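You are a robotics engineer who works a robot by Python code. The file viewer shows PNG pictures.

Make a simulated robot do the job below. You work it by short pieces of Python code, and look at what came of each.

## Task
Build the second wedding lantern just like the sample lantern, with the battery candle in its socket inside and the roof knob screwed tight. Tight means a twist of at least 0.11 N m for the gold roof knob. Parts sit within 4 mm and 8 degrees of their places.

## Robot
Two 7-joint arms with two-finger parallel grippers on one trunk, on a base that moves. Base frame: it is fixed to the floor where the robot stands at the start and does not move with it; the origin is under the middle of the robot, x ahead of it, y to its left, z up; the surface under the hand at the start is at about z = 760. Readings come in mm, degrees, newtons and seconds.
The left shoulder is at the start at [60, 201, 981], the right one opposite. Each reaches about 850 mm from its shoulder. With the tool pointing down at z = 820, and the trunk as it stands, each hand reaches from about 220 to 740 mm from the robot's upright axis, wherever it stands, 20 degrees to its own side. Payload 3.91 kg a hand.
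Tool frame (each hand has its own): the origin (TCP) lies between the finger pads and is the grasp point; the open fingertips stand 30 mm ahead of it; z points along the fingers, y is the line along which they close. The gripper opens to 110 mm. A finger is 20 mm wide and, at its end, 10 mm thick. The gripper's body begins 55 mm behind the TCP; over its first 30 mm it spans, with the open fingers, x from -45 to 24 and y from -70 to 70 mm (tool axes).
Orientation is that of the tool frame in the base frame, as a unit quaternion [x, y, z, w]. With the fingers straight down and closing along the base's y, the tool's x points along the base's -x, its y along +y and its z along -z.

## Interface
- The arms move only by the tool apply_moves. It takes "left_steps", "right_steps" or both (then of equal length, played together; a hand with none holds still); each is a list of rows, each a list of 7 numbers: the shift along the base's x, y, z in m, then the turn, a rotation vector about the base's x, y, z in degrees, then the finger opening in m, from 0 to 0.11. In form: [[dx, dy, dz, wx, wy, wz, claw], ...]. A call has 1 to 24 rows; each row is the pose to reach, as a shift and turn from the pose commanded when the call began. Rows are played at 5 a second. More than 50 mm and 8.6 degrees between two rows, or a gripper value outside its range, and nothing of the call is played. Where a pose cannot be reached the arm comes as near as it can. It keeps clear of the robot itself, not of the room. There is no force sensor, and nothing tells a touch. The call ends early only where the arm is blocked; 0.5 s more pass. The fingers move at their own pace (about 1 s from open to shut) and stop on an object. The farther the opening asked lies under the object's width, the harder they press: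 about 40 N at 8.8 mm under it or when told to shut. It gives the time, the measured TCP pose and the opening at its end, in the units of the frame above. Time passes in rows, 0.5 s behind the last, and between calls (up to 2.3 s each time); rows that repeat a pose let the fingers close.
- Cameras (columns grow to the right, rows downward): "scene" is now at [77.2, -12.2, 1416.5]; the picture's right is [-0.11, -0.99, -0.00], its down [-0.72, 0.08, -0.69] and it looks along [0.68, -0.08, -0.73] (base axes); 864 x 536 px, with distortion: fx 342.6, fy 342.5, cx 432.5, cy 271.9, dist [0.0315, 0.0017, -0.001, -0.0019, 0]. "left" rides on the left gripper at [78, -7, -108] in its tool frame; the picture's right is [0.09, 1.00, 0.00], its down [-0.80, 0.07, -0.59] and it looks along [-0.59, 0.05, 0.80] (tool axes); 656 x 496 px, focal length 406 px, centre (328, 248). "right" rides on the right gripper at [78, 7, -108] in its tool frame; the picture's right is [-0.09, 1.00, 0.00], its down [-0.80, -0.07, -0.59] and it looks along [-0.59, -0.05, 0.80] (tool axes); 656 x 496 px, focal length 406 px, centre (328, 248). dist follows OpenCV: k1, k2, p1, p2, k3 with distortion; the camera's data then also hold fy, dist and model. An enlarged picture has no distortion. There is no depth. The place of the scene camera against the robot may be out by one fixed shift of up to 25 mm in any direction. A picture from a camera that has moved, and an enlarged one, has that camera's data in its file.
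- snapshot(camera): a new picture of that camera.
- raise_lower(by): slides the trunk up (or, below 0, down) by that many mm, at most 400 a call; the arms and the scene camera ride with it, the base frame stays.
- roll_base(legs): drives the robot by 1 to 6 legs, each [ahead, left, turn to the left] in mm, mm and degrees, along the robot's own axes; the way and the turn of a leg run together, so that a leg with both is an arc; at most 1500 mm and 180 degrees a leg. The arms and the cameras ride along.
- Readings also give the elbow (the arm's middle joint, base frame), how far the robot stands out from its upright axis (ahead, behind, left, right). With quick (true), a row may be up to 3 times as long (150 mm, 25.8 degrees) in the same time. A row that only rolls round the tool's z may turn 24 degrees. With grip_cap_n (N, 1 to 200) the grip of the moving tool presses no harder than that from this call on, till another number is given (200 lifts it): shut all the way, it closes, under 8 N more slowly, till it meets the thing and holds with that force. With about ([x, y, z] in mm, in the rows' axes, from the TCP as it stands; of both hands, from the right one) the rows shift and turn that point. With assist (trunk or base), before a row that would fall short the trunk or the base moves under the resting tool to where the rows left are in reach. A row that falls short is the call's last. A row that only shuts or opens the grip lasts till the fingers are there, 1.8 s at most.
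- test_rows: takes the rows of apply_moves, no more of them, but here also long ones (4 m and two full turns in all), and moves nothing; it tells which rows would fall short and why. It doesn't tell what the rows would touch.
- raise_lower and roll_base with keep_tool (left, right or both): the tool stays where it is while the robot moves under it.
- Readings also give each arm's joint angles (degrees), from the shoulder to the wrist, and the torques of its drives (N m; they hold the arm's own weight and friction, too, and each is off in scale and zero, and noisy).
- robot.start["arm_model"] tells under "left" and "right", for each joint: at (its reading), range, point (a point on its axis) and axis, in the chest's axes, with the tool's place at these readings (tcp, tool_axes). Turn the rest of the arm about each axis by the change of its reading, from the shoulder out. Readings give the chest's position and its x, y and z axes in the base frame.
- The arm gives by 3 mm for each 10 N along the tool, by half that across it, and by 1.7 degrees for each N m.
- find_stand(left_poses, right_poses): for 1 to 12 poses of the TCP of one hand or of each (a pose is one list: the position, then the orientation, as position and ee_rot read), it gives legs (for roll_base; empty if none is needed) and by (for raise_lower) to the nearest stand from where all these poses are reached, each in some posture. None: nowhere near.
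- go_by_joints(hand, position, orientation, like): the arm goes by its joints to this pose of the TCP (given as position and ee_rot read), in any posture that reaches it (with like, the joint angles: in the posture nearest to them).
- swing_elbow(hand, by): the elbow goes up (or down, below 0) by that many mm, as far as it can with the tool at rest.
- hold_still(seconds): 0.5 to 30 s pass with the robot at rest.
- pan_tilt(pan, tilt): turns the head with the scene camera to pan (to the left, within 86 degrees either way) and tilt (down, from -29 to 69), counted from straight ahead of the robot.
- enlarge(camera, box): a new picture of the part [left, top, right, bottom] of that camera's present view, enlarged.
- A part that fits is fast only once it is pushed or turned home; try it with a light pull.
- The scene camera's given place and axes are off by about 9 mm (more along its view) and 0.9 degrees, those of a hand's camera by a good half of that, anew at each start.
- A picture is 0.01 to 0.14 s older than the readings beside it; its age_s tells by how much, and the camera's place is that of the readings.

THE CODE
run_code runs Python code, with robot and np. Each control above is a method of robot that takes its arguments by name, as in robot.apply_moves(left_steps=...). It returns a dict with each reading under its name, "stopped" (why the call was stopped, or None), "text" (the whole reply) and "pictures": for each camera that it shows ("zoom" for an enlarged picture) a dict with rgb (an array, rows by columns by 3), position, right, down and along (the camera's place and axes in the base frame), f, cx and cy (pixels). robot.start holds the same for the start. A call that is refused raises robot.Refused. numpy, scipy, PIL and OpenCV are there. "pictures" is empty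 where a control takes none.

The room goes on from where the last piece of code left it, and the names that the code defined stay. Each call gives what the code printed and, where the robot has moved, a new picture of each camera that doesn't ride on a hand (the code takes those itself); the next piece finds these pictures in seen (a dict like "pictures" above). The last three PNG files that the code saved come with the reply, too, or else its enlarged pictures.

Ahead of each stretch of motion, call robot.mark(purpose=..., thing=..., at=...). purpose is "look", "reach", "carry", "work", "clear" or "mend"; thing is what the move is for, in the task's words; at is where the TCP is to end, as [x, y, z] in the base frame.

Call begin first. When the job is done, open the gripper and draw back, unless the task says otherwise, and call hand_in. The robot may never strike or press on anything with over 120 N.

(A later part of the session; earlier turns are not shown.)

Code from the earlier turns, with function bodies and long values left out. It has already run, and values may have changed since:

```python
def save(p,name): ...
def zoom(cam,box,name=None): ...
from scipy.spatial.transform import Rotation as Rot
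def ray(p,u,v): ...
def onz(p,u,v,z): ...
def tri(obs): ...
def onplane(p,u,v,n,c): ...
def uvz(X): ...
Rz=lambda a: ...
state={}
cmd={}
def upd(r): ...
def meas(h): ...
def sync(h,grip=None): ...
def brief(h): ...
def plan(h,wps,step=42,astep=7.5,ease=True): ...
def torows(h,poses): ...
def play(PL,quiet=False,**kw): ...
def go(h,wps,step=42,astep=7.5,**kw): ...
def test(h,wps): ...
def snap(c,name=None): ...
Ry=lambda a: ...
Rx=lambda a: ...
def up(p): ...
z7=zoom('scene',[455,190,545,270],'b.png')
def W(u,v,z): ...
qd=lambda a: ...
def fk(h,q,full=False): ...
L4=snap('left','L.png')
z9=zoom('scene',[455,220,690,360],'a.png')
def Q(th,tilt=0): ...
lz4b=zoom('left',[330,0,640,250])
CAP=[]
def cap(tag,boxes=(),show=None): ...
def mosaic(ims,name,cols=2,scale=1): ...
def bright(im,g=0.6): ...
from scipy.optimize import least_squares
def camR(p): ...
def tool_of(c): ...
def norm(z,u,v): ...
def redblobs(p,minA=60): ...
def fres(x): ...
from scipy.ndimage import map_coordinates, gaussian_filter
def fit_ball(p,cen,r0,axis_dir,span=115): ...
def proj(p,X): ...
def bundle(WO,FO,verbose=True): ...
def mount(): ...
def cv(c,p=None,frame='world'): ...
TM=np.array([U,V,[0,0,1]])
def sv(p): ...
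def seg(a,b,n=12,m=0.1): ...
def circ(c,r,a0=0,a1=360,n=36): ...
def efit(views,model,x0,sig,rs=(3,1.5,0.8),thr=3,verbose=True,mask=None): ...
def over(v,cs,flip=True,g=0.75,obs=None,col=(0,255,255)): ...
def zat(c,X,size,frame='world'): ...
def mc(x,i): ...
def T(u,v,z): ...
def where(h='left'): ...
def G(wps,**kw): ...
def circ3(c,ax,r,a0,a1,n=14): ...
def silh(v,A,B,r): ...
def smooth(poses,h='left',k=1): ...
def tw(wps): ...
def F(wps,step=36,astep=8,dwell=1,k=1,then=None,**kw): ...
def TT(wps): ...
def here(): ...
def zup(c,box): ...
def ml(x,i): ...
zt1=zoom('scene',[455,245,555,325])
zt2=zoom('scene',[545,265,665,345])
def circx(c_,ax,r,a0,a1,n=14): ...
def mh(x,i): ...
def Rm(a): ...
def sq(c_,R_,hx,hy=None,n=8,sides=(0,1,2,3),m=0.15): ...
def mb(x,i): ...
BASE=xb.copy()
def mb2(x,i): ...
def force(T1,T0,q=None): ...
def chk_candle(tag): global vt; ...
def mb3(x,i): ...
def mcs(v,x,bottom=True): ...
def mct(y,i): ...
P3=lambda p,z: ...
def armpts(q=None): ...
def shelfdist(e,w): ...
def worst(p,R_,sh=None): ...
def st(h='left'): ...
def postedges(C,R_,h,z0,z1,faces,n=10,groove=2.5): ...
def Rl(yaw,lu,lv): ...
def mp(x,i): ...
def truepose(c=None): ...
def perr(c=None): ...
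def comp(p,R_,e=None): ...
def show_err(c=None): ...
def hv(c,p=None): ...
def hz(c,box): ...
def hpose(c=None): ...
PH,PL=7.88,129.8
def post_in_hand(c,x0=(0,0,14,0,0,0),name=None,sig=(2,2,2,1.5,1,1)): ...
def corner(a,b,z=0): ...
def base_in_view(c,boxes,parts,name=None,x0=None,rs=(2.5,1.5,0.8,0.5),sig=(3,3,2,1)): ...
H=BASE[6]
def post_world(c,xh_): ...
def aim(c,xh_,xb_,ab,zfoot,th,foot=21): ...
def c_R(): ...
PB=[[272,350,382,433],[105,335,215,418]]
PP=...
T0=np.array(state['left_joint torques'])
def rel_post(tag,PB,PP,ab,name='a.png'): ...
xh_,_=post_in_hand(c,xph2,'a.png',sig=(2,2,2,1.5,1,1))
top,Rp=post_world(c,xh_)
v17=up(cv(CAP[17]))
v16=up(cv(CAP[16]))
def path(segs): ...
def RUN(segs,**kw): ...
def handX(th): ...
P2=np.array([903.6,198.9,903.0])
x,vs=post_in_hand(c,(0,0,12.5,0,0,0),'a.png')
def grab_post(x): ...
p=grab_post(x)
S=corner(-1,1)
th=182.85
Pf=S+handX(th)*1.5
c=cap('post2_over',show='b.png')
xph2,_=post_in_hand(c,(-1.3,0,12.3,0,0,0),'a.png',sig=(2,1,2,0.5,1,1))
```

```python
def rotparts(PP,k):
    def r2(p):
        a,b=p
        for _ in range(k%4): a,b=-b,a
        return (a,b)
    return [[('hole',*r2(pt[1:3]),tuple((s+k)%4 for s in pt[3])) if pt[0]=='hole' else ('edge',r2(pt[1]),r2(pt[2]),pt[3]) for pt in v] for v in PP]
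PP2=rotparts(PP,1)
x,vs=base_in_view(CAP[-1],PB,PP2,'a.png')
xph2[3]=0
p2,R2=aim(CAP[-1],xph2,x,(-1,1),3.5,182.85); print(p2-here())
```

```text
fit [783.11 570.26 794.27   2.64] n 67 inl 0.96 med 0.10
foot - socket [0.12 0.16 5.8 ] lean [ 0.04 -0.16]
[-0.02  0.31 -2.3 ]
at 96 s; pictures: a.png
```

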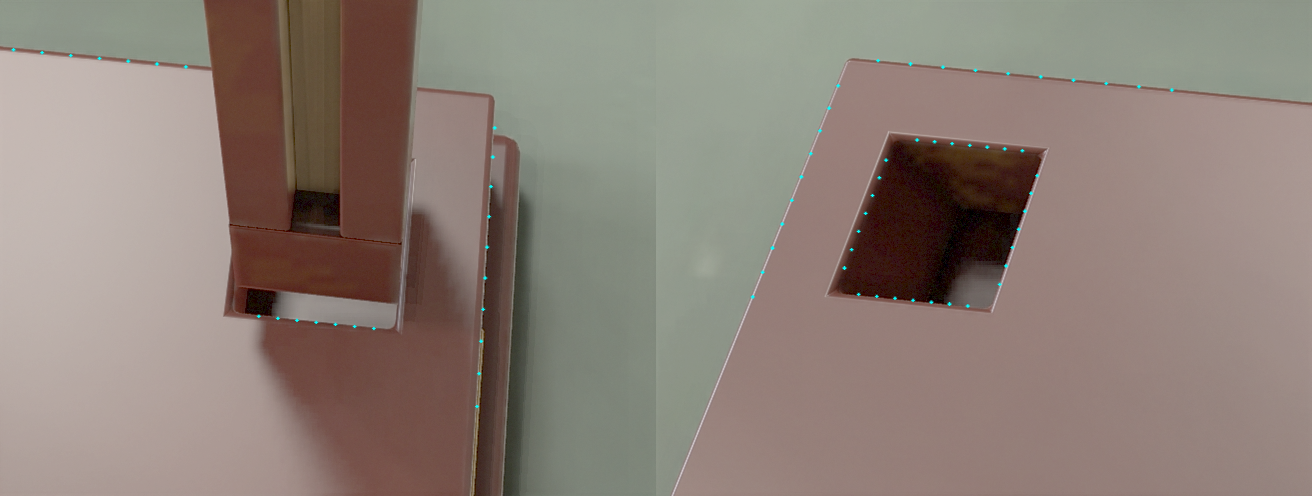

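```python
def insert_post(p,R_,xh_,PB,PP,ab,name):
    global T0
    T0=np.array(state['left_joint torques']); z0=here()[2]; zs=794.5+PL-xh_[2]
    G([(P3(p,zs+24),R_,None,3),(P3(p,zs+14),R_,None,3.4),(None,None,None)])
    f=force(state['left_joint torques'],T0); ez=where()[0][2]-here()[2]; print('push',f,ez)
    if f[2]<-5 or ez>4: print('NOT IN'); cap(name+'_stuck',show='b.png'); return False
    robot.mark(purpose='work',thing='press the '+name+' home',at=list(W(p[0],p[1],zs)))
    G([(P3(p,zs-11),R_,None,4.2),(None,None,None)])
    print('push',force(state['left_joint torques'],T0))
    rel_post(name,PB,PP,ab); return True
p=p2.copy()
insert_post(p,R2,xph2,PB,PP2,(-1,1),'second post')
```

```text
t 97.4 at [724.95 622.54 927.5 ] ang [182.69  -0.17   0.38] err [ 0.35 -0.19  0.8 ] gap 15.4 J [72.8, 43.2, -65.1, 69.4, 52.0, 74.7, 114.8] T [0.24, -14.41, -5.09, -3.03, -0.36, -0.37, 0.14] elb [ 610.89  346.55 1219.5 ] None
   shelf clearance of forearm axis 141
push [-0.08  1.97 -1.37] 0.8044526768959486
t 98.9 at [725.16 622.84 910.7 ] ang [182.69   0.08   0.45] err [0.55 0.11 9.  ] gap 15.4 J [73.4, 44.9, -63.8, 69.9, 53.2, 72.7, 114.2] T [0.86, -9.28, -2.13, -0.79, -0.39, -0.71, 0.04] elb [ 618.49  348.29 1210.2 ] None
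   shelf clearance of forearm axis 153
push [ -0.28   3.37 -13.57]
27 second post cam in tool [  78.44   -7.45 -107.66] [  89  996    2 -801   72 -594 -592   51  804] ['stopped', 'text', 'taken', 'pictures']
fit [783.48 570.58 794.12   2.76] n 36 inl 1.00 med 0.03
fit [-0.46  0.06 12.33  0.16 -0.01  0.13] n 94 inl 0.89 med 0.10
tcp [725.62 623.13 910.39] plug line - socket [ 0.1   0.05 -1.2 ] lean [-0.13  0.26]
at 99 s; pictures: scene, a.png
```

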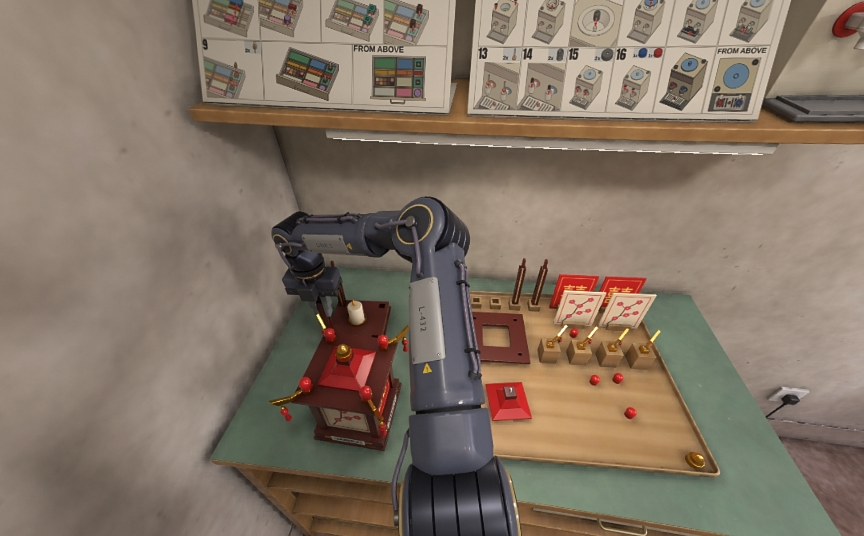

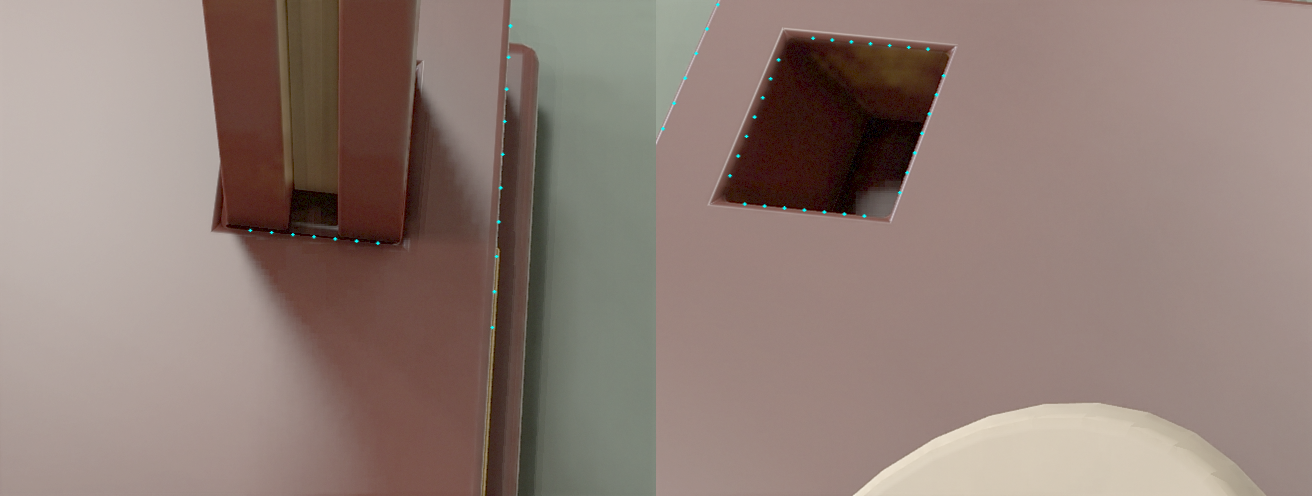

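```python
G([(P3(p,887.5),None,None,5),(None,None,None)])
print('push',force(state['left_joint torques'],T0))
robot.mark(purpose='work',thing='try the second post with a light pull',at=list(W(p[0],p[1],913)))
G([(P3(p,913),None,None,7),(None,None,None)])
print('push',force(state['left_joint torques'],T0))
x=rel_post('post2_pull',PB,PP2,(-1,1))
```

```text
t 100.0 at [724.51 624.2  903.3 ] ang [182.69   0.53   0.38] err [-0.1   1.46 15.8 ] gap 14.7 J [73.8, 45.4, -63.1, 70.0, 53.9, 71.8, 113.9] T [0.13, -2.88, 0.74, 1.77, -0.97, -0.85, 0.14] elb [ 618.02  351.88 1207.8 ] None
   shelf clearance of forearm axis 156
push [ -0.75   3.23 -27.22]
t 101.5 at [725.04 623.12 913.3 ] ang [182.69   0.02   0.11] err [0.44 0.38 0.3 ] gap 15.3 J [72.8, 44.1, -63.9, 70.3, 52.4, 72.4, 114.5] T [0.27, -14.5, -4.83, -2.71, -0.43, -0.02, 0.08] elb [ 614.25  345.95 1216.8 ] None
   shelf clearance of forearm axis 151
push [-1.13  0.78 -0.91]
28 post2_pull cam in tool [  78.85   -7.83 -109.59] [  89  996    0 -801   72 -594 -592   53  804] ['stopped', 'text', 'taken', 'pictures']
fit [783.2  571.3  794.4    2.55] n 46 inl 0.93 med 0.06
fit [ 0.37  0.02 11.34 -0.42  0.62  0.2 ] n 80 inl 0.88 med 0.09
tcp [725.71 623.56 913.95] plug line - socket [0.75 0.35 1.1 ] lean [-0.7  -0.13]
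at 102 s; pictures: scene, a.png
```

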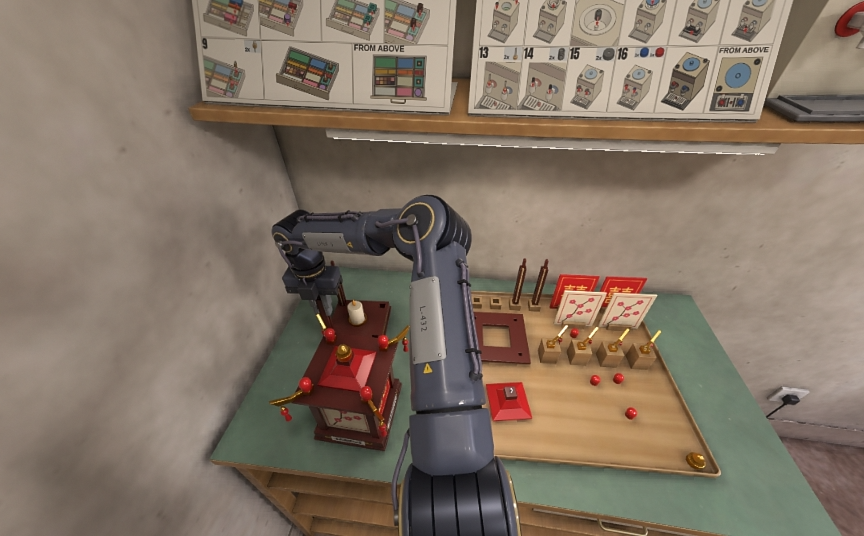

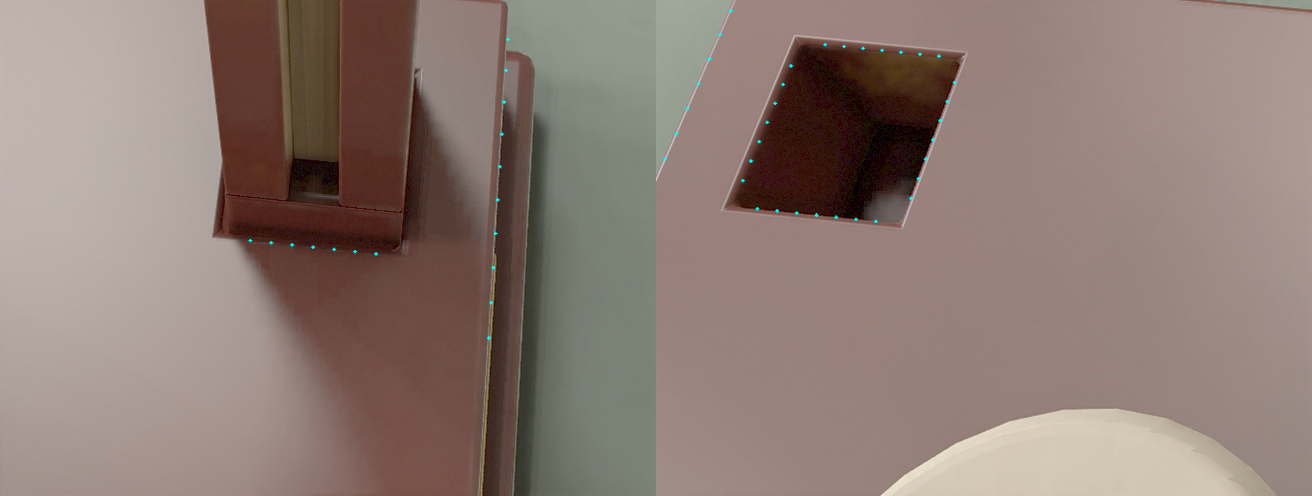

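```python
robot.mark(purpose='work',thing='seat the second post',at=list(W(p[0],p[1],903)))
G([(P3(p,900.5),None,None,4)])
print('push',force(state['left_joint torques'],T0))
robot.mark(purpose='clear',thing='second post',at=list(W(766,624,930)))
G([(P3(p,903),None,44)])
Pn=np.array([905.8,145.5,903.0]); th=3.0
p=here()
robot.mark(purpose='reach',thing='third post',at=list(W(*Pn)))
RUN([([(p-handX(183)*14+[0,0,8],None,44,8),(p-handX(183)*42+[0,0,26],None,44,14),((774,560,936),Q(175),42,24),((790,420,936),Q(110),40),((830,270,930),Q(40),38),(Pn-handX(th)*42+[0,0,8],Q(th),38,26)],36,8.4,1,1),
     ([(Pn-handX(th)*20+[0,0,2],Q(th),38,11),(Pn,Q(th),38,7)],8,3,0,1)])
c=cap('post3_pre'); show_err()
x,vs=post_in_hand(c,(-0.5,0,12.5,0,0,0),'a.png')
zc=zoom('scene',[300,250,410,345],'b.png')
```

```text
t 102.6 at [725.34 622.92 904.1 ] ang [182.69   0.11  -0.02] err [0.74 0.18 3.6 ] gap 15.3 J [73.0, 44.9, -63.3, 70.8, 53.0, 71.2, 114.2] T [-0.12, -11.73, -2.78, -1.41, -0.25, -0.06, 0.01] elb [ 611.97  346.55 1210.1 ] None
   shelf clearance of forearm axis 155
push [-0.99  0.16 -7.45]
t 103.9 at [725.1 621.1 903.3] ang [182.69   0.11  -0.02] err [ 0.5  -1.64  0.3 ] gap 44.2 J [72.8, 44.8, -63.3, 71.0, 52.9, 71.0, 114.2] T [-0.24, -15.25, -4.87, -3.3, -0.07, 0.11, 0.14] elb [ 613.95  348.85 1211.3 ] None
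   shelf clearance of forearm axis 154
42 rows
t 113.1 at [906.09 143.56 903.5 ] ang [3.05 0.24 0.08] err [ 0.29 -1.94  0.5 ] gap 38.4 J [37.1, 52.7, -33.5, 41.9, 15.3, 73.6, 10.8] T [-6.84, -17.36, -0.93, -4.87, 0.0, 0.02, 0.04] elb [ 611.63  187.44 1200.1 ] None
   shelf clearance of forearm axis 118
29 post3_pre cam in tool [  75.85   -6.13 -108.69] [  88  996   -1 -801   70 -595 -593   53  804] ['stopped', 'text', 'taken', 'pictures']
true [906.9  144.05 903.72] ang [3.04 0.28 0.09] err [ 1.1  -1.45  0.72] [0.08 0.29 0.04]
fit [-2.91 -0.03 18.65 -2.58  0.3   0.45] n 92 inl 0.89 med 0.10
at 113 s; pictures: scene, a.png, b.png
```

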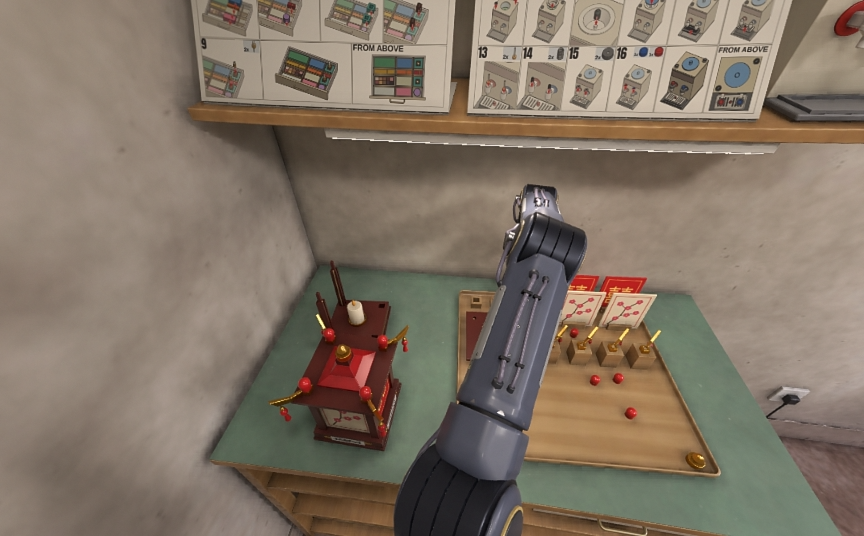

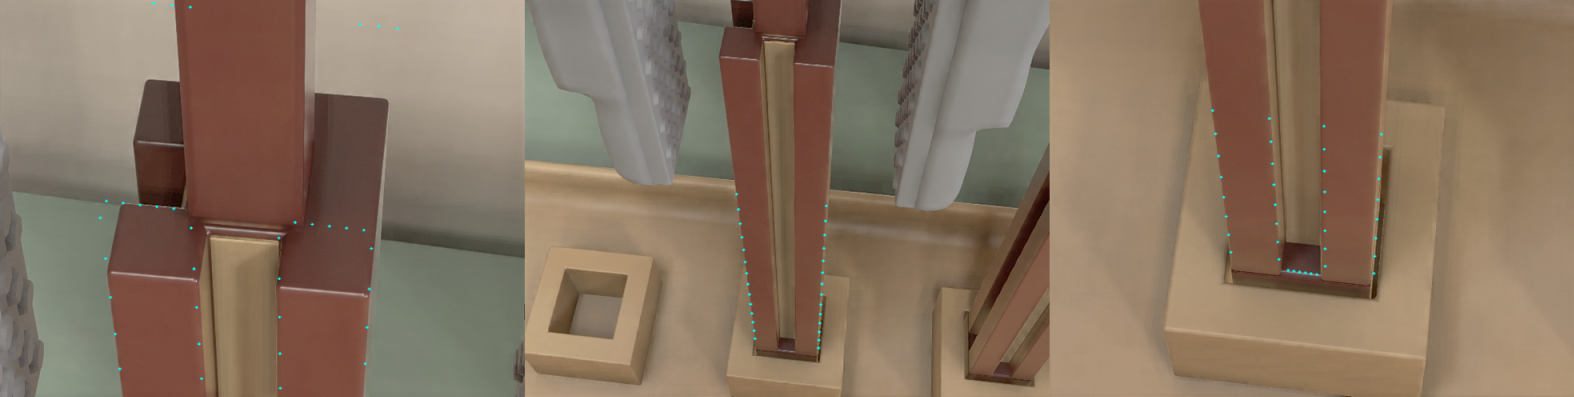

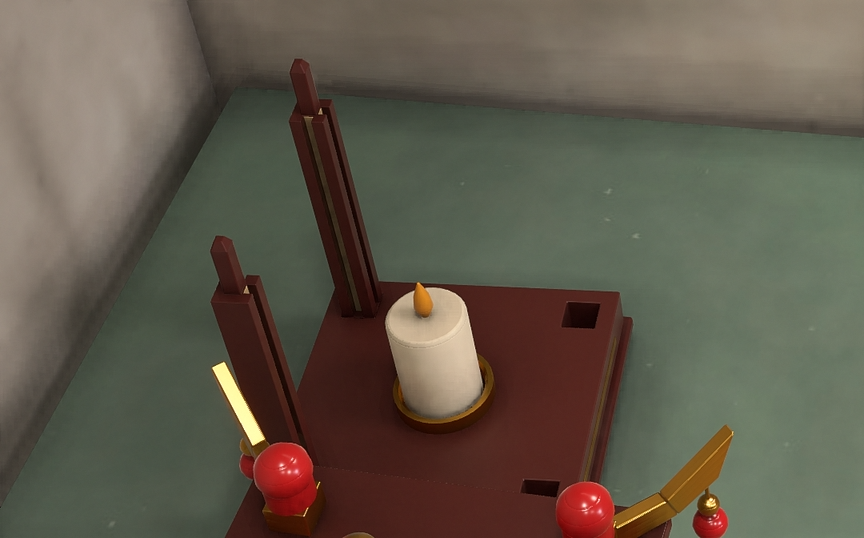

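```python
def post_fit(c,name='a.png',z0=12,sig=(2,1.5,2,0.7,1,1)):
    vs=[hz(c,[270,195,380,278]),hz(c,[200,225,450,414]),hz(c,[272,335,382,418])]
    def m(x,i):
        Ct=np.array(x[:3]);R_=Rl(x[3],x[4],x[5]);h=PH; P_=lambda a,b,z:Ct+R_@np.array([a,b,z])
        if i==0: return postedges(Ct,R_,h,-22,-1,[((-1,0),True)],n=6,groove=2.55)+[seg(P_(-h,-h,0),P_(-h,-3,0),7),seg(P_(-h,3,0),P_(-h,h,0),7),seg(P_(h,-h,0),P_(h,-5,0),5),seg(P_(h,5,0),P_(h,h,0),5)]
        if i==1: return postedges(Ct,R_,h,-PL+3,-45,[((-1,0),False)],n=14)
        return postedges(Ct,R_,h,-PL+2,-PL+45,[((-1,0),True)],n=8,groove=2.55)+[seg(P_(-h,-2,-PL),P_(-h,2,-PL),8)]
    best=None
    for dx in(-2.5,-1,0.5,2):
        x=efit(vs,m,(dx,0,z0,0,0,0),sig,rs=(1.2,0.7,0.4),thr=1.2,verbose=False); sc=efit.q[0]*efit.q[1]
        if best is None or sc>best[0]: best=(sc,x)
    x=best[1]; print('post in hand',x,best[0])
    if name: mosaic([over(v,m(x,i),False,.6) for i,v in enumerate(vs)],name,cols=3,scale=0.8)
    return x
x=post_fit(CAP[-1],'c.png')
assert abs(x[0])<4 and abs(x[1])<2.5 and abs(x[2]-12)<2.5
p=grab_post(x)
S=corner(1,-1); print(S)
robot.mark(purpose='carry',thing='third post to the back right socket',at=list(W(S[0],S[1],911)))
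th=2.8; Pf=S+handX(th)*0.3
RUN([([(p+[0,0,20],None,0,6),(p+[0,0,41],None,0,11)],8,3,0,0),
     ([((880,300,943),Q(th),0),((846,460,946),Q(th),0),(P3(Pf,946)-[0,12,0],Q(th),0,18),(P3(Pf,938),Q(th),0,8)],32,8.4,1,2)])
c=cap('post3_over',show='b.png'); show_err()
xph2=post_fit(c); xph2[3]=0
```

```text
post in hand [-3.13  0.21 19.3   0.04 -1.1   0.14] 94.0
Traceback (most recent call last):
  File "code67", line 16, in <module>
    assert abs(x[0])<4 and abs(x[1])<2.5 and abs(x[2]-12)<2.5
           ^^^^^^^^^^^^^^^^^^^^^^^^^^^^^^^^^^^^^^^^^^^^^^^^^^
AssertionError
at 113 s; pictures: c.png
```

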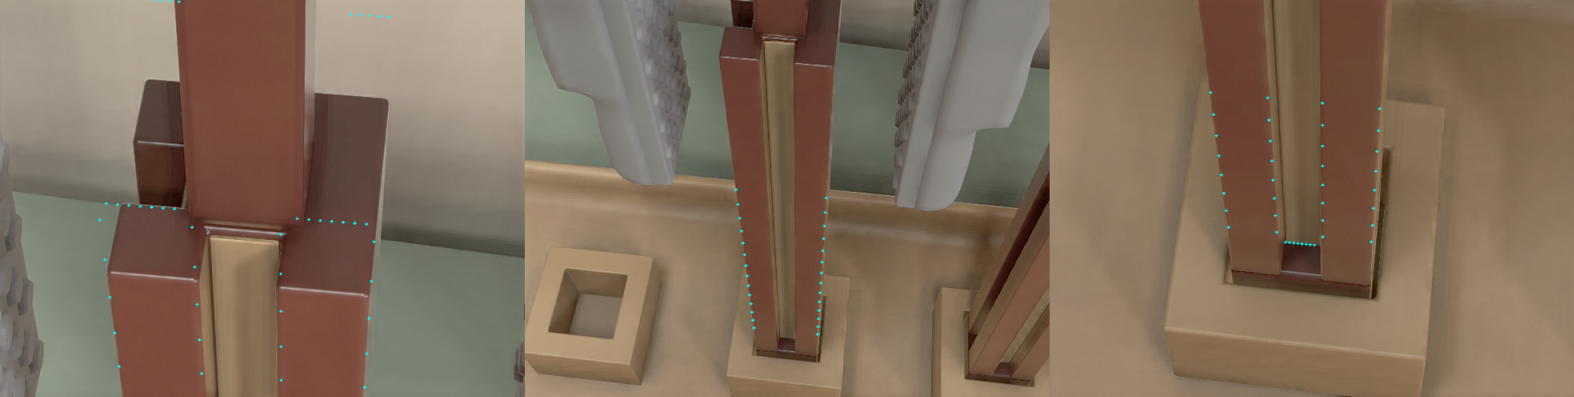

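```python
import inspect
def efit(views,model,x0,sig,rs=(3,1.5,0.8),thr=3,verbose=True,mask=None,sd=0.3):
    x0=np.array(x0,float);x=x0.copy();sig=np.array(sig,float)
    for v in views:
        if 'im' not in v: v['im']=gaussian_filter(np.sqrt(v['rgb'].astype(float)*255),(0.9,0.9,0))
    for r in rs:
        obs=[]
        for i,v in enumerate(views):
            cs=model(x,i); P_=np.vstack([c[0] for c in cs]);T_=np.vstack([c[1] for c in cs])
            a=proj(v,P_);t=proj(v,P_+0.1*T_)-a;t/=np.linalg.norm(t,axis=1)[:,None];n=np.c_[-t[:,1],t[:,0]]
            sc=v['f']/((P_-v['position'])@v['along'])
            R_=max(2.5,r*np.median(sc)); ts=np.arange(-R_,R_+.01,0.5); prof=0
            for o in(-2,0,2):
                xy=a[:,None,:]+n[:,None,:]*ts[None,:,None]+t[:,None,:]*o
                prof=prof+np.stack([map_coordinates(v['im'][...,ch],[xy[...,1],xy[...,0]],order=1,mode='nearest') for ch in range(3)],-1)/3
            g=np.linalg.norm(np.gradient(prof,0.5,axis=1),axis=2)
            k=np.argmax(g*(1-0.35*(ts/R_)**2),1); j=np.arange(len(k)); k=np.clip(k,1,len(ts)-2)
            g0,g1,g2=g[j,k-1],g[j,k],g[j,k+1]; off=np.clip(0.5*(g0-g2)/np.minimum(g0-2*g1+g2,-1e-6),-1,1)
            e=a+n*(ts[k]+0.5*off)[:,None]; H_,Wd=v['rgb'].shape[:2]
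            ok=(g1>thr)&(k>1)&(k<len(ts)-2)&(a[:,0]>3)&(a[:,0]<Wd-4)&(a[:,1]>3)&(a[:,1]<H_-4)&(sc>0)
            if mask is not None: ok&=mask(i,P_)
            obs.append((e,n,ok,sc))
        def raw(x_):
            return np.concatenate([(((proj(v,np.vstack([c[0] for c in model(x_,i)]))-obs[i][0])*obs[i][1]).sum(1)/obs[i][3])[obs[i][2]] for i,v in enumerate(views)])
        cs_=max(0.2,0.35*r)
        def f(x_):
            d=raw(x_); return np.r_[np.sign(d)*cs_*np.sqrt(np.log1p((d/cs_)**2))/sd,(x_-x0)/sig]
        x=least_squares(f,x,x_scale=np.minimum(sig,1)).x
    res=raw(x)
    if verbose: print('fit',x,'n',len(res),'inl %.2f med %.2f'%(np.mean(abs(res)<0.3),np.median(abs(res))))
    efit.obs=obs; efit.q=(np.mean(abs(res)<0.3),len(res))
    return x
def post_fit(c,name='a.png',z0=12,sig=(1.5,1.5,1,0.7,0.7,0.7)):
    vs=[hz(c,[270,195,380,278]),hz(c,[200,225,450,414]),hz(c,[272,335,382,418])]
    def m(x,i):
        Ct=np.array(x[:3]);R_=Rl(x[3],x[4],x[5]);h=PH; P_=lambda a,b,z:Ct+R_@np.array([a,b,z])
        if i==0: return postedges(Ct,R_,h,-22,-1,[((-1,0),True)],n=6,groove=2.55)+[seg(P_(-h,-h,0),P_(-h,-3,0),7),seg(P_(-h,3,0),P_(-h,h,0),7),seg(P_(h,-h,0),P_(h,-5,0),7),seg(P_(h,5,0),P_(h,h,0),7)]
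        if i==1: return postedges(Ct,R_,h,-PL+3,-45,[((-1,0),False)],n=14)
        return postedges(Ct,R_,h,-PL+2,-PL+45,[((-1,0),True)],n=8,groove=2.55)+[seg(P_(-h,-2,-PL),P_(-h,2,-PL),8)]
    best=None
    for dx in(-3.2,-2,-0.8,0.4,1.6):
        x=efit(vs,m,(dx,0,z0,0,0,0),sig,rs=(1.0,0.6,0.4),thr=1.2,verbose=False); sc=efit.q[0]*efit.q[1]
        if best is None or sc>best[0]: best=(sc,x)
    x=best[1]; print('post in hand',x,best[0])
    if name: mosaic([over(v,m(x,i),False,.6) for i,v in enumerate(vs)],name,cols=3,scale=0.8)
    return x
x=post_fit(CAP[-1],'c.png')
```

```text
post in hand [-2.09  0.29 10.94 -0.1  -0.38  0.23] 100.0
at 113 s; pictures: c.png
```

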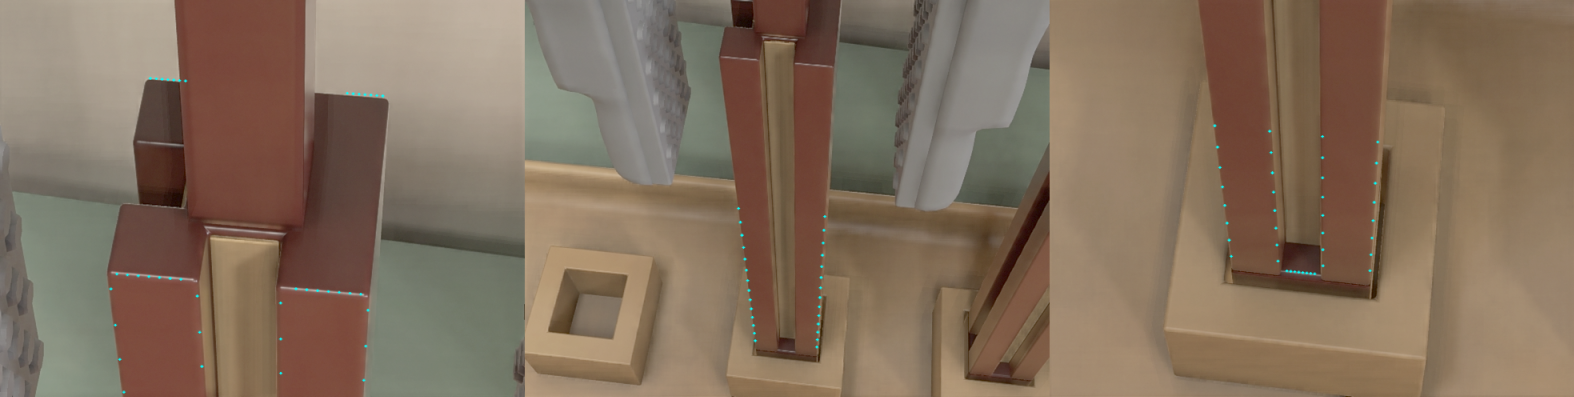

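```python
p=grab_post(x)
S=corner(1,-1); print(S)
robot.mark(purpose='carry',thing='third post to the back right socket',at=list(W(S[0],S[1],911)))
th=2.8; Pf=S+handX(th)*0.3
RUN([([(p+[0,0,20],None,0,6),(p+[0,0,41],None,0,11)],8,3,0,0),
     ([((880,300,943),Q(th),0),((846,460,946),Q(th),0),(P3(Pf,946)-[0,12,0],Q(th),0,18),(P3(Pf,939),Q(th),0,8)],32,8.4,1,2)])
c=cap('post3_over',show='b.png'); show_err()
xph2=post_fit(c,'c.png'); xph2[3]=0
PP3=[rotparts(PP,3)[0],[('edge',(H,68),(H,66),2),('edge',(H,40),(H,20),8),('edge',(62,H),(35,H),12)]]
PB3=[[272,350,382,433],[95,335,235,440]]
x,vs=base_in_view(c,PB3,PP3,'a.png',sig=(3,3,1,0.4))
p2,R2=aim(c,xph2,x,(1,-1),3.5,th); print(p2-here())
```

```text
t 114.1 at [905.49 143.97 904.7 ] ang [3.05 0.26 0.19] err [ 0.99 -1.75  1.7 ] gap 15.5 J [37.0, 52.5, -33.5, 42.3, 15.2, 73.4, 10.7] T [-6.65, -16.94, -0.96, -4.99, 0.04, 0.07, 0.1] elb [ 607.64  185.31 1200.5 ] None
   shelf clearance of forearm axis 117
[840.68 518.7  794.5 ]
26 rows
t 119.9 at [841.92 518.33 938.2 ] ang [3.05 0.36 0.06] err [ 0.94 -0.38 -0.8 ] gap 15.5 J [73.6, 38.7, -32.0, 53.8, 22.3, 72.1, -31.4] T [-1.77, -16.66, -1.94, -4.76, -0.05, 0.03, 0.13] elb [ 596.81  352.66 1238.7 ] None
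   shelf clearance of forearm axis 94
30 post3_over cam in tool [  77.02   -5.54 -108.73] [  88  996   -3 -801   69 -595 -592   54  804] ['stopped', 'text', 'taken', 'pictures']
true [842.12 519.14 938.43] ang [3.04 0.41 0.13] err [ 1.14  0.43 -0.57] [0.11 0.42 0.24]
post in hand [-0.92  0.02 11.39  0.03 -0.4   0.16] 100.0
fit [782.75 569.33 793.99   2.88] n 44 inl 1.00 med 0.03
foot - socket [1.17 1.53 5.04] lean [0.01 0.03]
[-0.18 -1.87 -1.55]
at 120 s; pictures: scene, b.png, c.png, a.png
```

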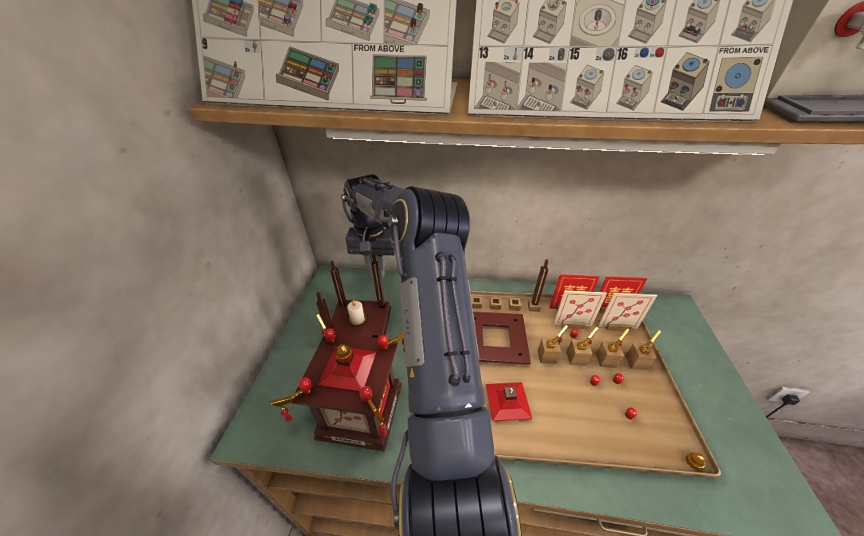

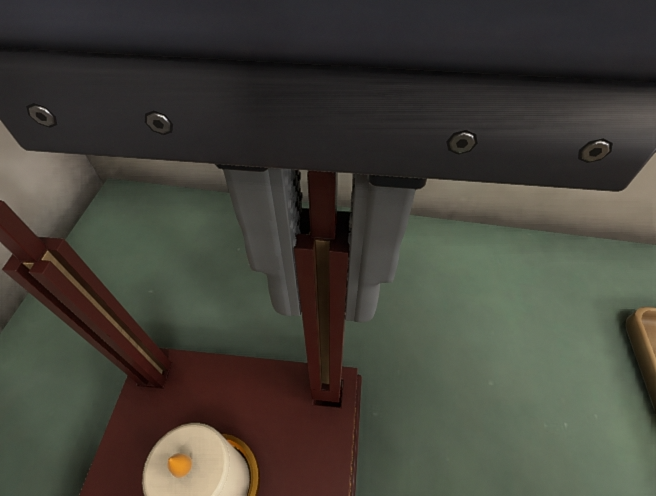

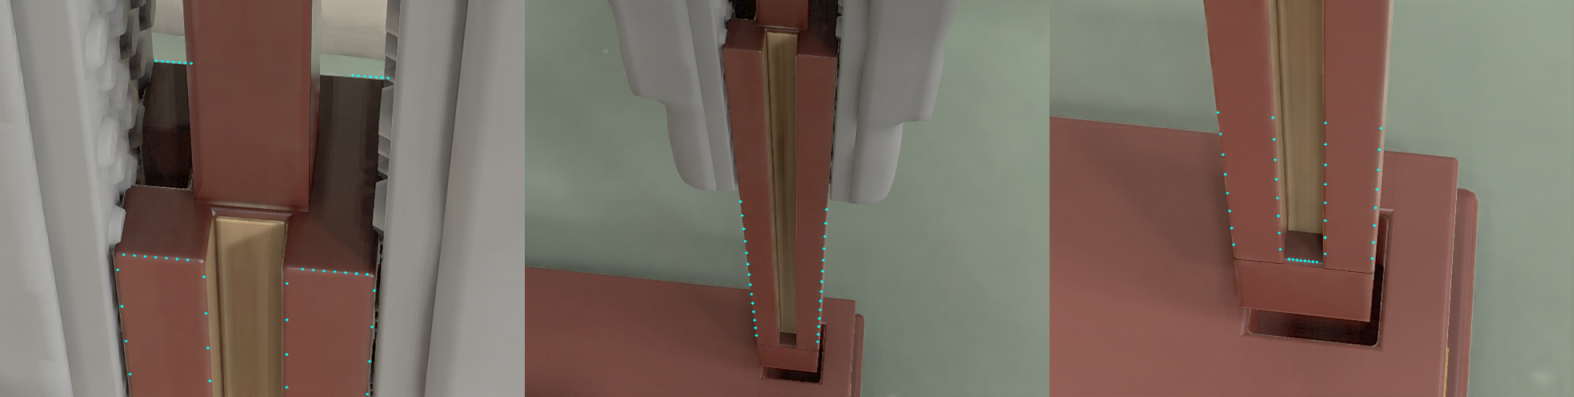

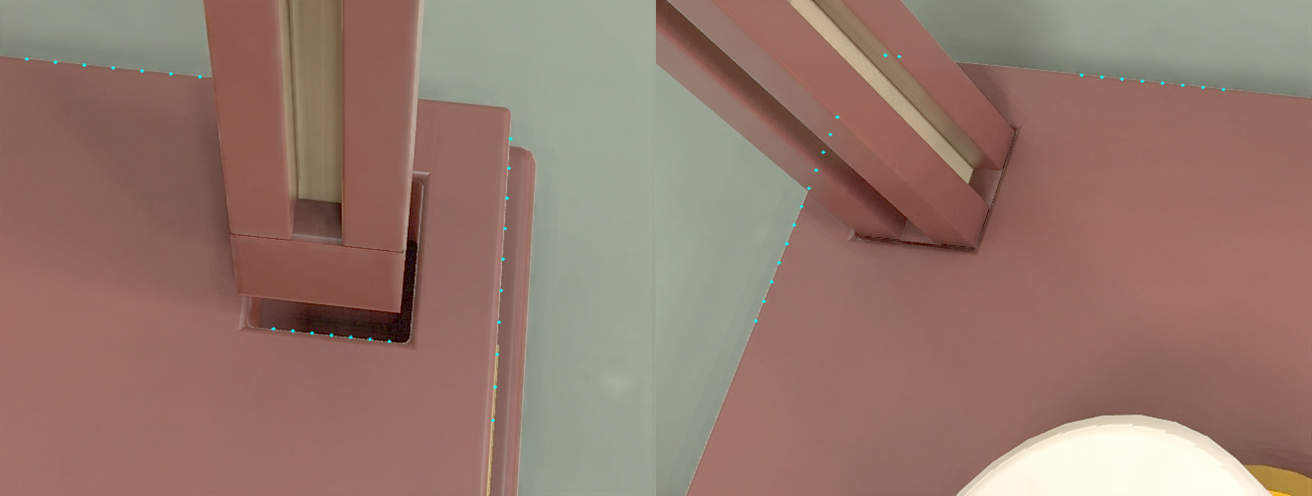

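```python
def aim(c,xh_,xb_,ab,zfoot,th,foot=21):
    S=np.array(xb_[:3])+Rm(xb_[3])@np.array([ab[0]*BASE[4],ab[1]*BASE[4],0])
    top,Rp=post_world(c,xh_); F0=top+Rp@np.array([0,0,-PL-foot]); t,Rh=hpose(c)
    print('foot - socket',F0-S,'lean',Rp[:2,2]*57.3)
    dR=Rm(th)@Rp.T
    if np.linalg.norm(Rot.from_matrix(dR).as_rotvec(degrees=True))<0.4: dR=np.eye(3)
    return here()+(S+[0,0,zfoot]-(t+dR@(F0-t))),Rot.from_matrix(TM.T@dR@TM)*cmd['left'][1]
p,R2=aim(CAP[-1],xph2,x,(1,-1),3.5,2.85); print(p-here())
G([(p,R2,None),(None,None,None)])
ok=insert_post(p,R2,xph2,PB3,PP3,(1,-1),'third post')
```

```text
foot - socket [1.17 1.53 5.04] lean [0.01 0.03]
[-1.17 -1.53 -1.54]
t 120.6 at [840.99 516.88 938.1 ] ang [3.05 0.38 0.17] err [ 1.18 -0.3   0.64] gap 15.5 J [73.2, 38.3, -32.0, 54.8, 22.2, 71.5, -31.4] T [-1.74, -16.72, -2.07, -4.66, -0.09, 0.06, 0.14] elb [ 597.65  349.22 1243.4 ] None
   shelf clearance of forearm axis 94
t 121.7 at [840.86 516.94 927.7 ] ang [2.91 0.17 0.32] err [ 1.05 -0.24  0.79] gap 15.5 J [73.3, 39.1, -31.8, 55.3, 22.4, 70.1, -31.5] T [-1.46, -16.02, -1.5, -4.83, 0.06, 0.34, 0.14] elb [ 598.67  348.55 1240.5 ] None
   shelf clearance of forearm axis 100
push [ 0.62  0.07 -1.25] 0.7922984834084446
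t 123.2 at [840.53 516.7  910.5 ] ang [ 2.93 -0.28  0.4 ] err [ 0.71 -0.48  8.59] gap 15.5 J [73.6, 40.5, -31.2, 56.2, 22.9, 67.6, -31.9] T [-1.07, -9.44, -0.38, -0.85, -0.1, 0.38, 0.07] elb [ 601.49  350.11 1232.1 ] None
   shelf clearance of forearm axis 112
push [ -1.15  -0.18 -13.02]
31 third post cam in tool [  76.5    -7.3  -108.43] [  90  996    2 -801   73 -595 -593   52  804] ['stopped', 'text', 'taken', 'pictures']
fit [783.49 568.58 794.06   2.92] n 24 inl 0.96 med 0.06
fit [-1.26  0.09 11.89  0.09 -0.51  0.19] n 95 inl 0.89 med 0.13
tcp [841.05 516.54 910.59] plug line - socket [ 0.56  0.13 -1.37] lean [-0.75 -0.18]
at 123 s; pictures: scene, a.png
```

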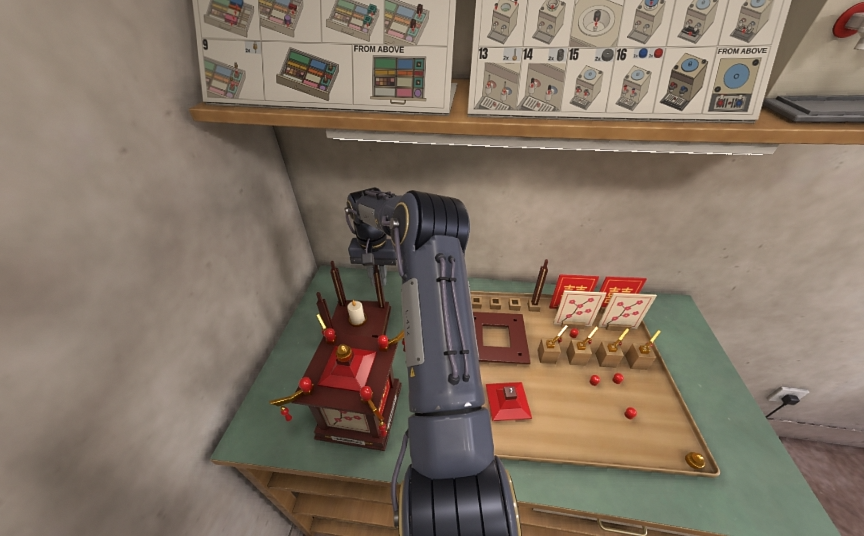

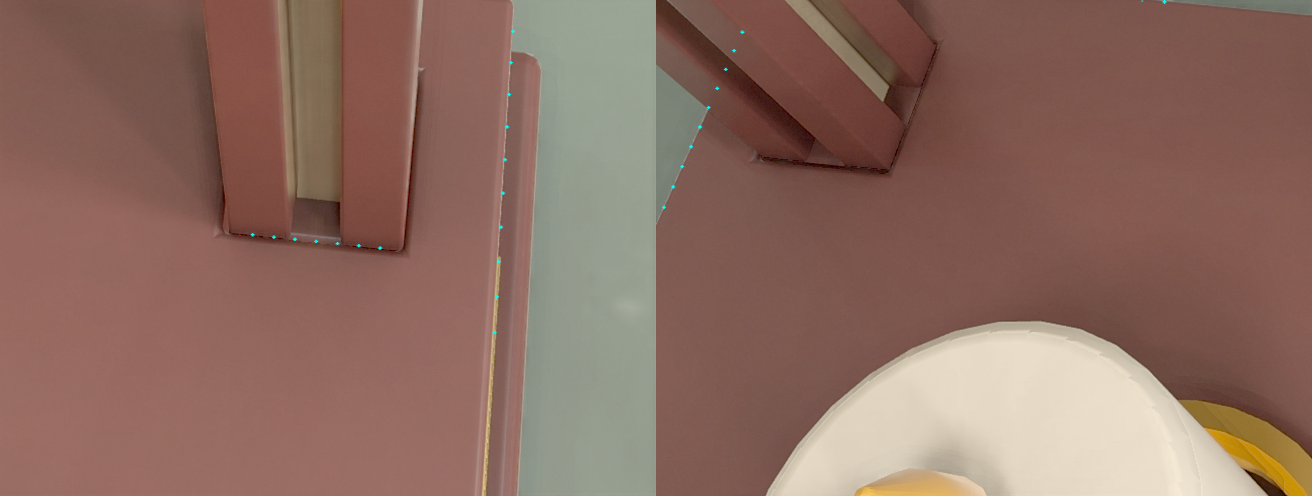

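```python
robot.mark(purpose='clear',thing='third post',at=list(W(799,515,930)))
G([(P3(p,909),None,None,8),(None,None,44)])
c0=dict(CAP[0]); c0['pic']=L4; c0['tcp']=(np.array([665.9,-147.7,1086.5]),Rot.from_quat([0.796,0.574,-0.155,0.11]))
v0=cv(c0,lz4b); s9=sv(z9); s9['position']=s9['position']+np.array([4,4,-2.]); s8=sv(z7)
for n,o in dict(f1TL=[(v0,466,206),(s9,441,181)],f1TR=[(v0,346,372),(s9,604,187)],r1TL=[(v0,612,224),(s9,419,120)],r1TR=[(v0,464,383),(s9,575,126)],f2TR=[(v0,259,494),(s9,800,196)],r2TR=[(v0,410,447),(s9,759,133)],f1BL=[(v0,391,27),(s9,393,321)]).items():
    X,e=tri(o);print(n,X,e)
mosaic([zt1['rgb'],zt2['rgb']],'a.png')
```

```text
t 124.3 at [839.62 517.09 909.5 ] ang [ 2.91  0.21 -0.15] err [-0.2  -0.09  0.5 ] gap 44.1 J [73.9, 40.6, -31.0, 56.0, 23.1, 68.3, -32.1] T [-1.09, -16.11, -1.85, -4.86, 0.02, 0.15, 0.13] elb [ 603.17  353.47 1232.5 ] None
   shelf clearance of forearm axis 112
f1TL [842.03  48.28 902.75] [0.5, 0.5]
f1TR [846.13 -48.48 903.13] [0.9, 0.9]
r1TL [892.72  55.27 909.97] [0.2, 0.2]
r1TR [904.13 -45.26 903.64] [1.7, 1.7]
f2TR [ 854.1  -166.24  899.97] [2.0, 2.0]
r2TR [1006.93 -222.14  818.78] [13.8, 13.8]
f1BL [841.27  46.01 776.54] [1.0, 1.0]
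at 124 s; pictures: scene, a.png
```

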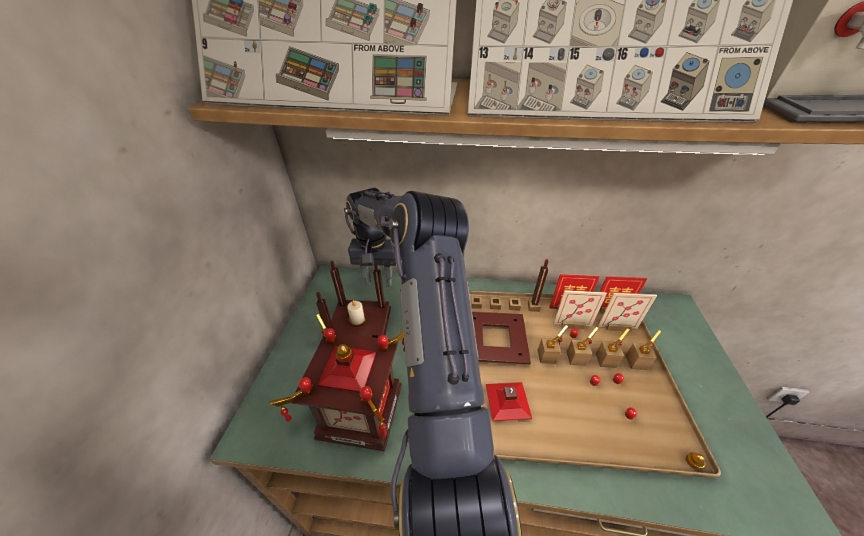

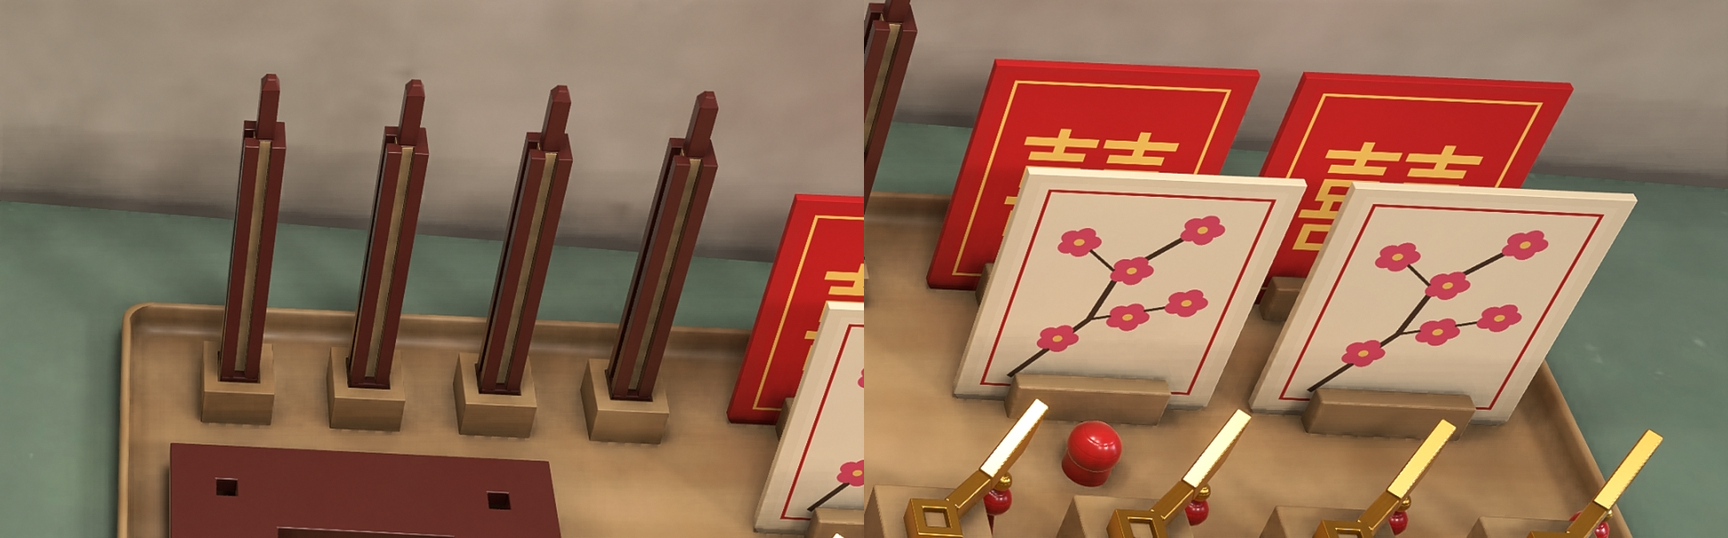

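```python
Pn=np.array([906.0,90.5,903.0]); th=2.8
p=here()
robot.mark(purpose='reach',thing='fourth post',at=list(W(*Pn)))
RUN([([(p-handX(3)*14+[0,0,6],None,44,8),(p-handX(3)*42+[0,-2,22],None,44,14),((802,470,934),Q(th),40,24),((850,170,934),Q(th),34),(Pn-handX(th)*38+[0,1,24],Q(th),33,22)],36,8.4,1,1),
     ([(Pn-handX(th)*18+[0,0,10],Q(th),33,12),(Pn,Q(th),33,7)],8,3,0,1)])
c=cap('post4_pre',show='b.png'); show_err()
x=post_fit(c,'a.png')
```

```text
30 rows
t 131.0 at [904.99  91.1  902.4 ] ang [ 2.8  -0.09  0.13] err [-1.01  0.6  -0.6 ] gap 33.5 J [34.6, 56.8, -31.5, 35.0, 13.4, 76.5, 16.8] T [-8.03, -17.74, -0.54, -4.92, 0.09, 0.02, 0.08] elb [ 609.34  164.88 1179.9 ] None
   shelf clearance of forearm axis 127
32 post4_pre cam in tool [  76.24   -7.55 -109.34] [  86  996    1 -802   70 -593 -590   51  805] ['stopped', 'text', 'taken', 'pictures']
true [905.58  90.78 902.89] ang [2.75 0.02 0.1 ] err [-0.42  0.28 -0.11] [ 0.1   0.03 -0.05]
post in hand [ 1.58 -1.06 12.29  0.31  0.72 -0.68] 67.0
at 131 s; pictures: scene, b.png, a.png
```

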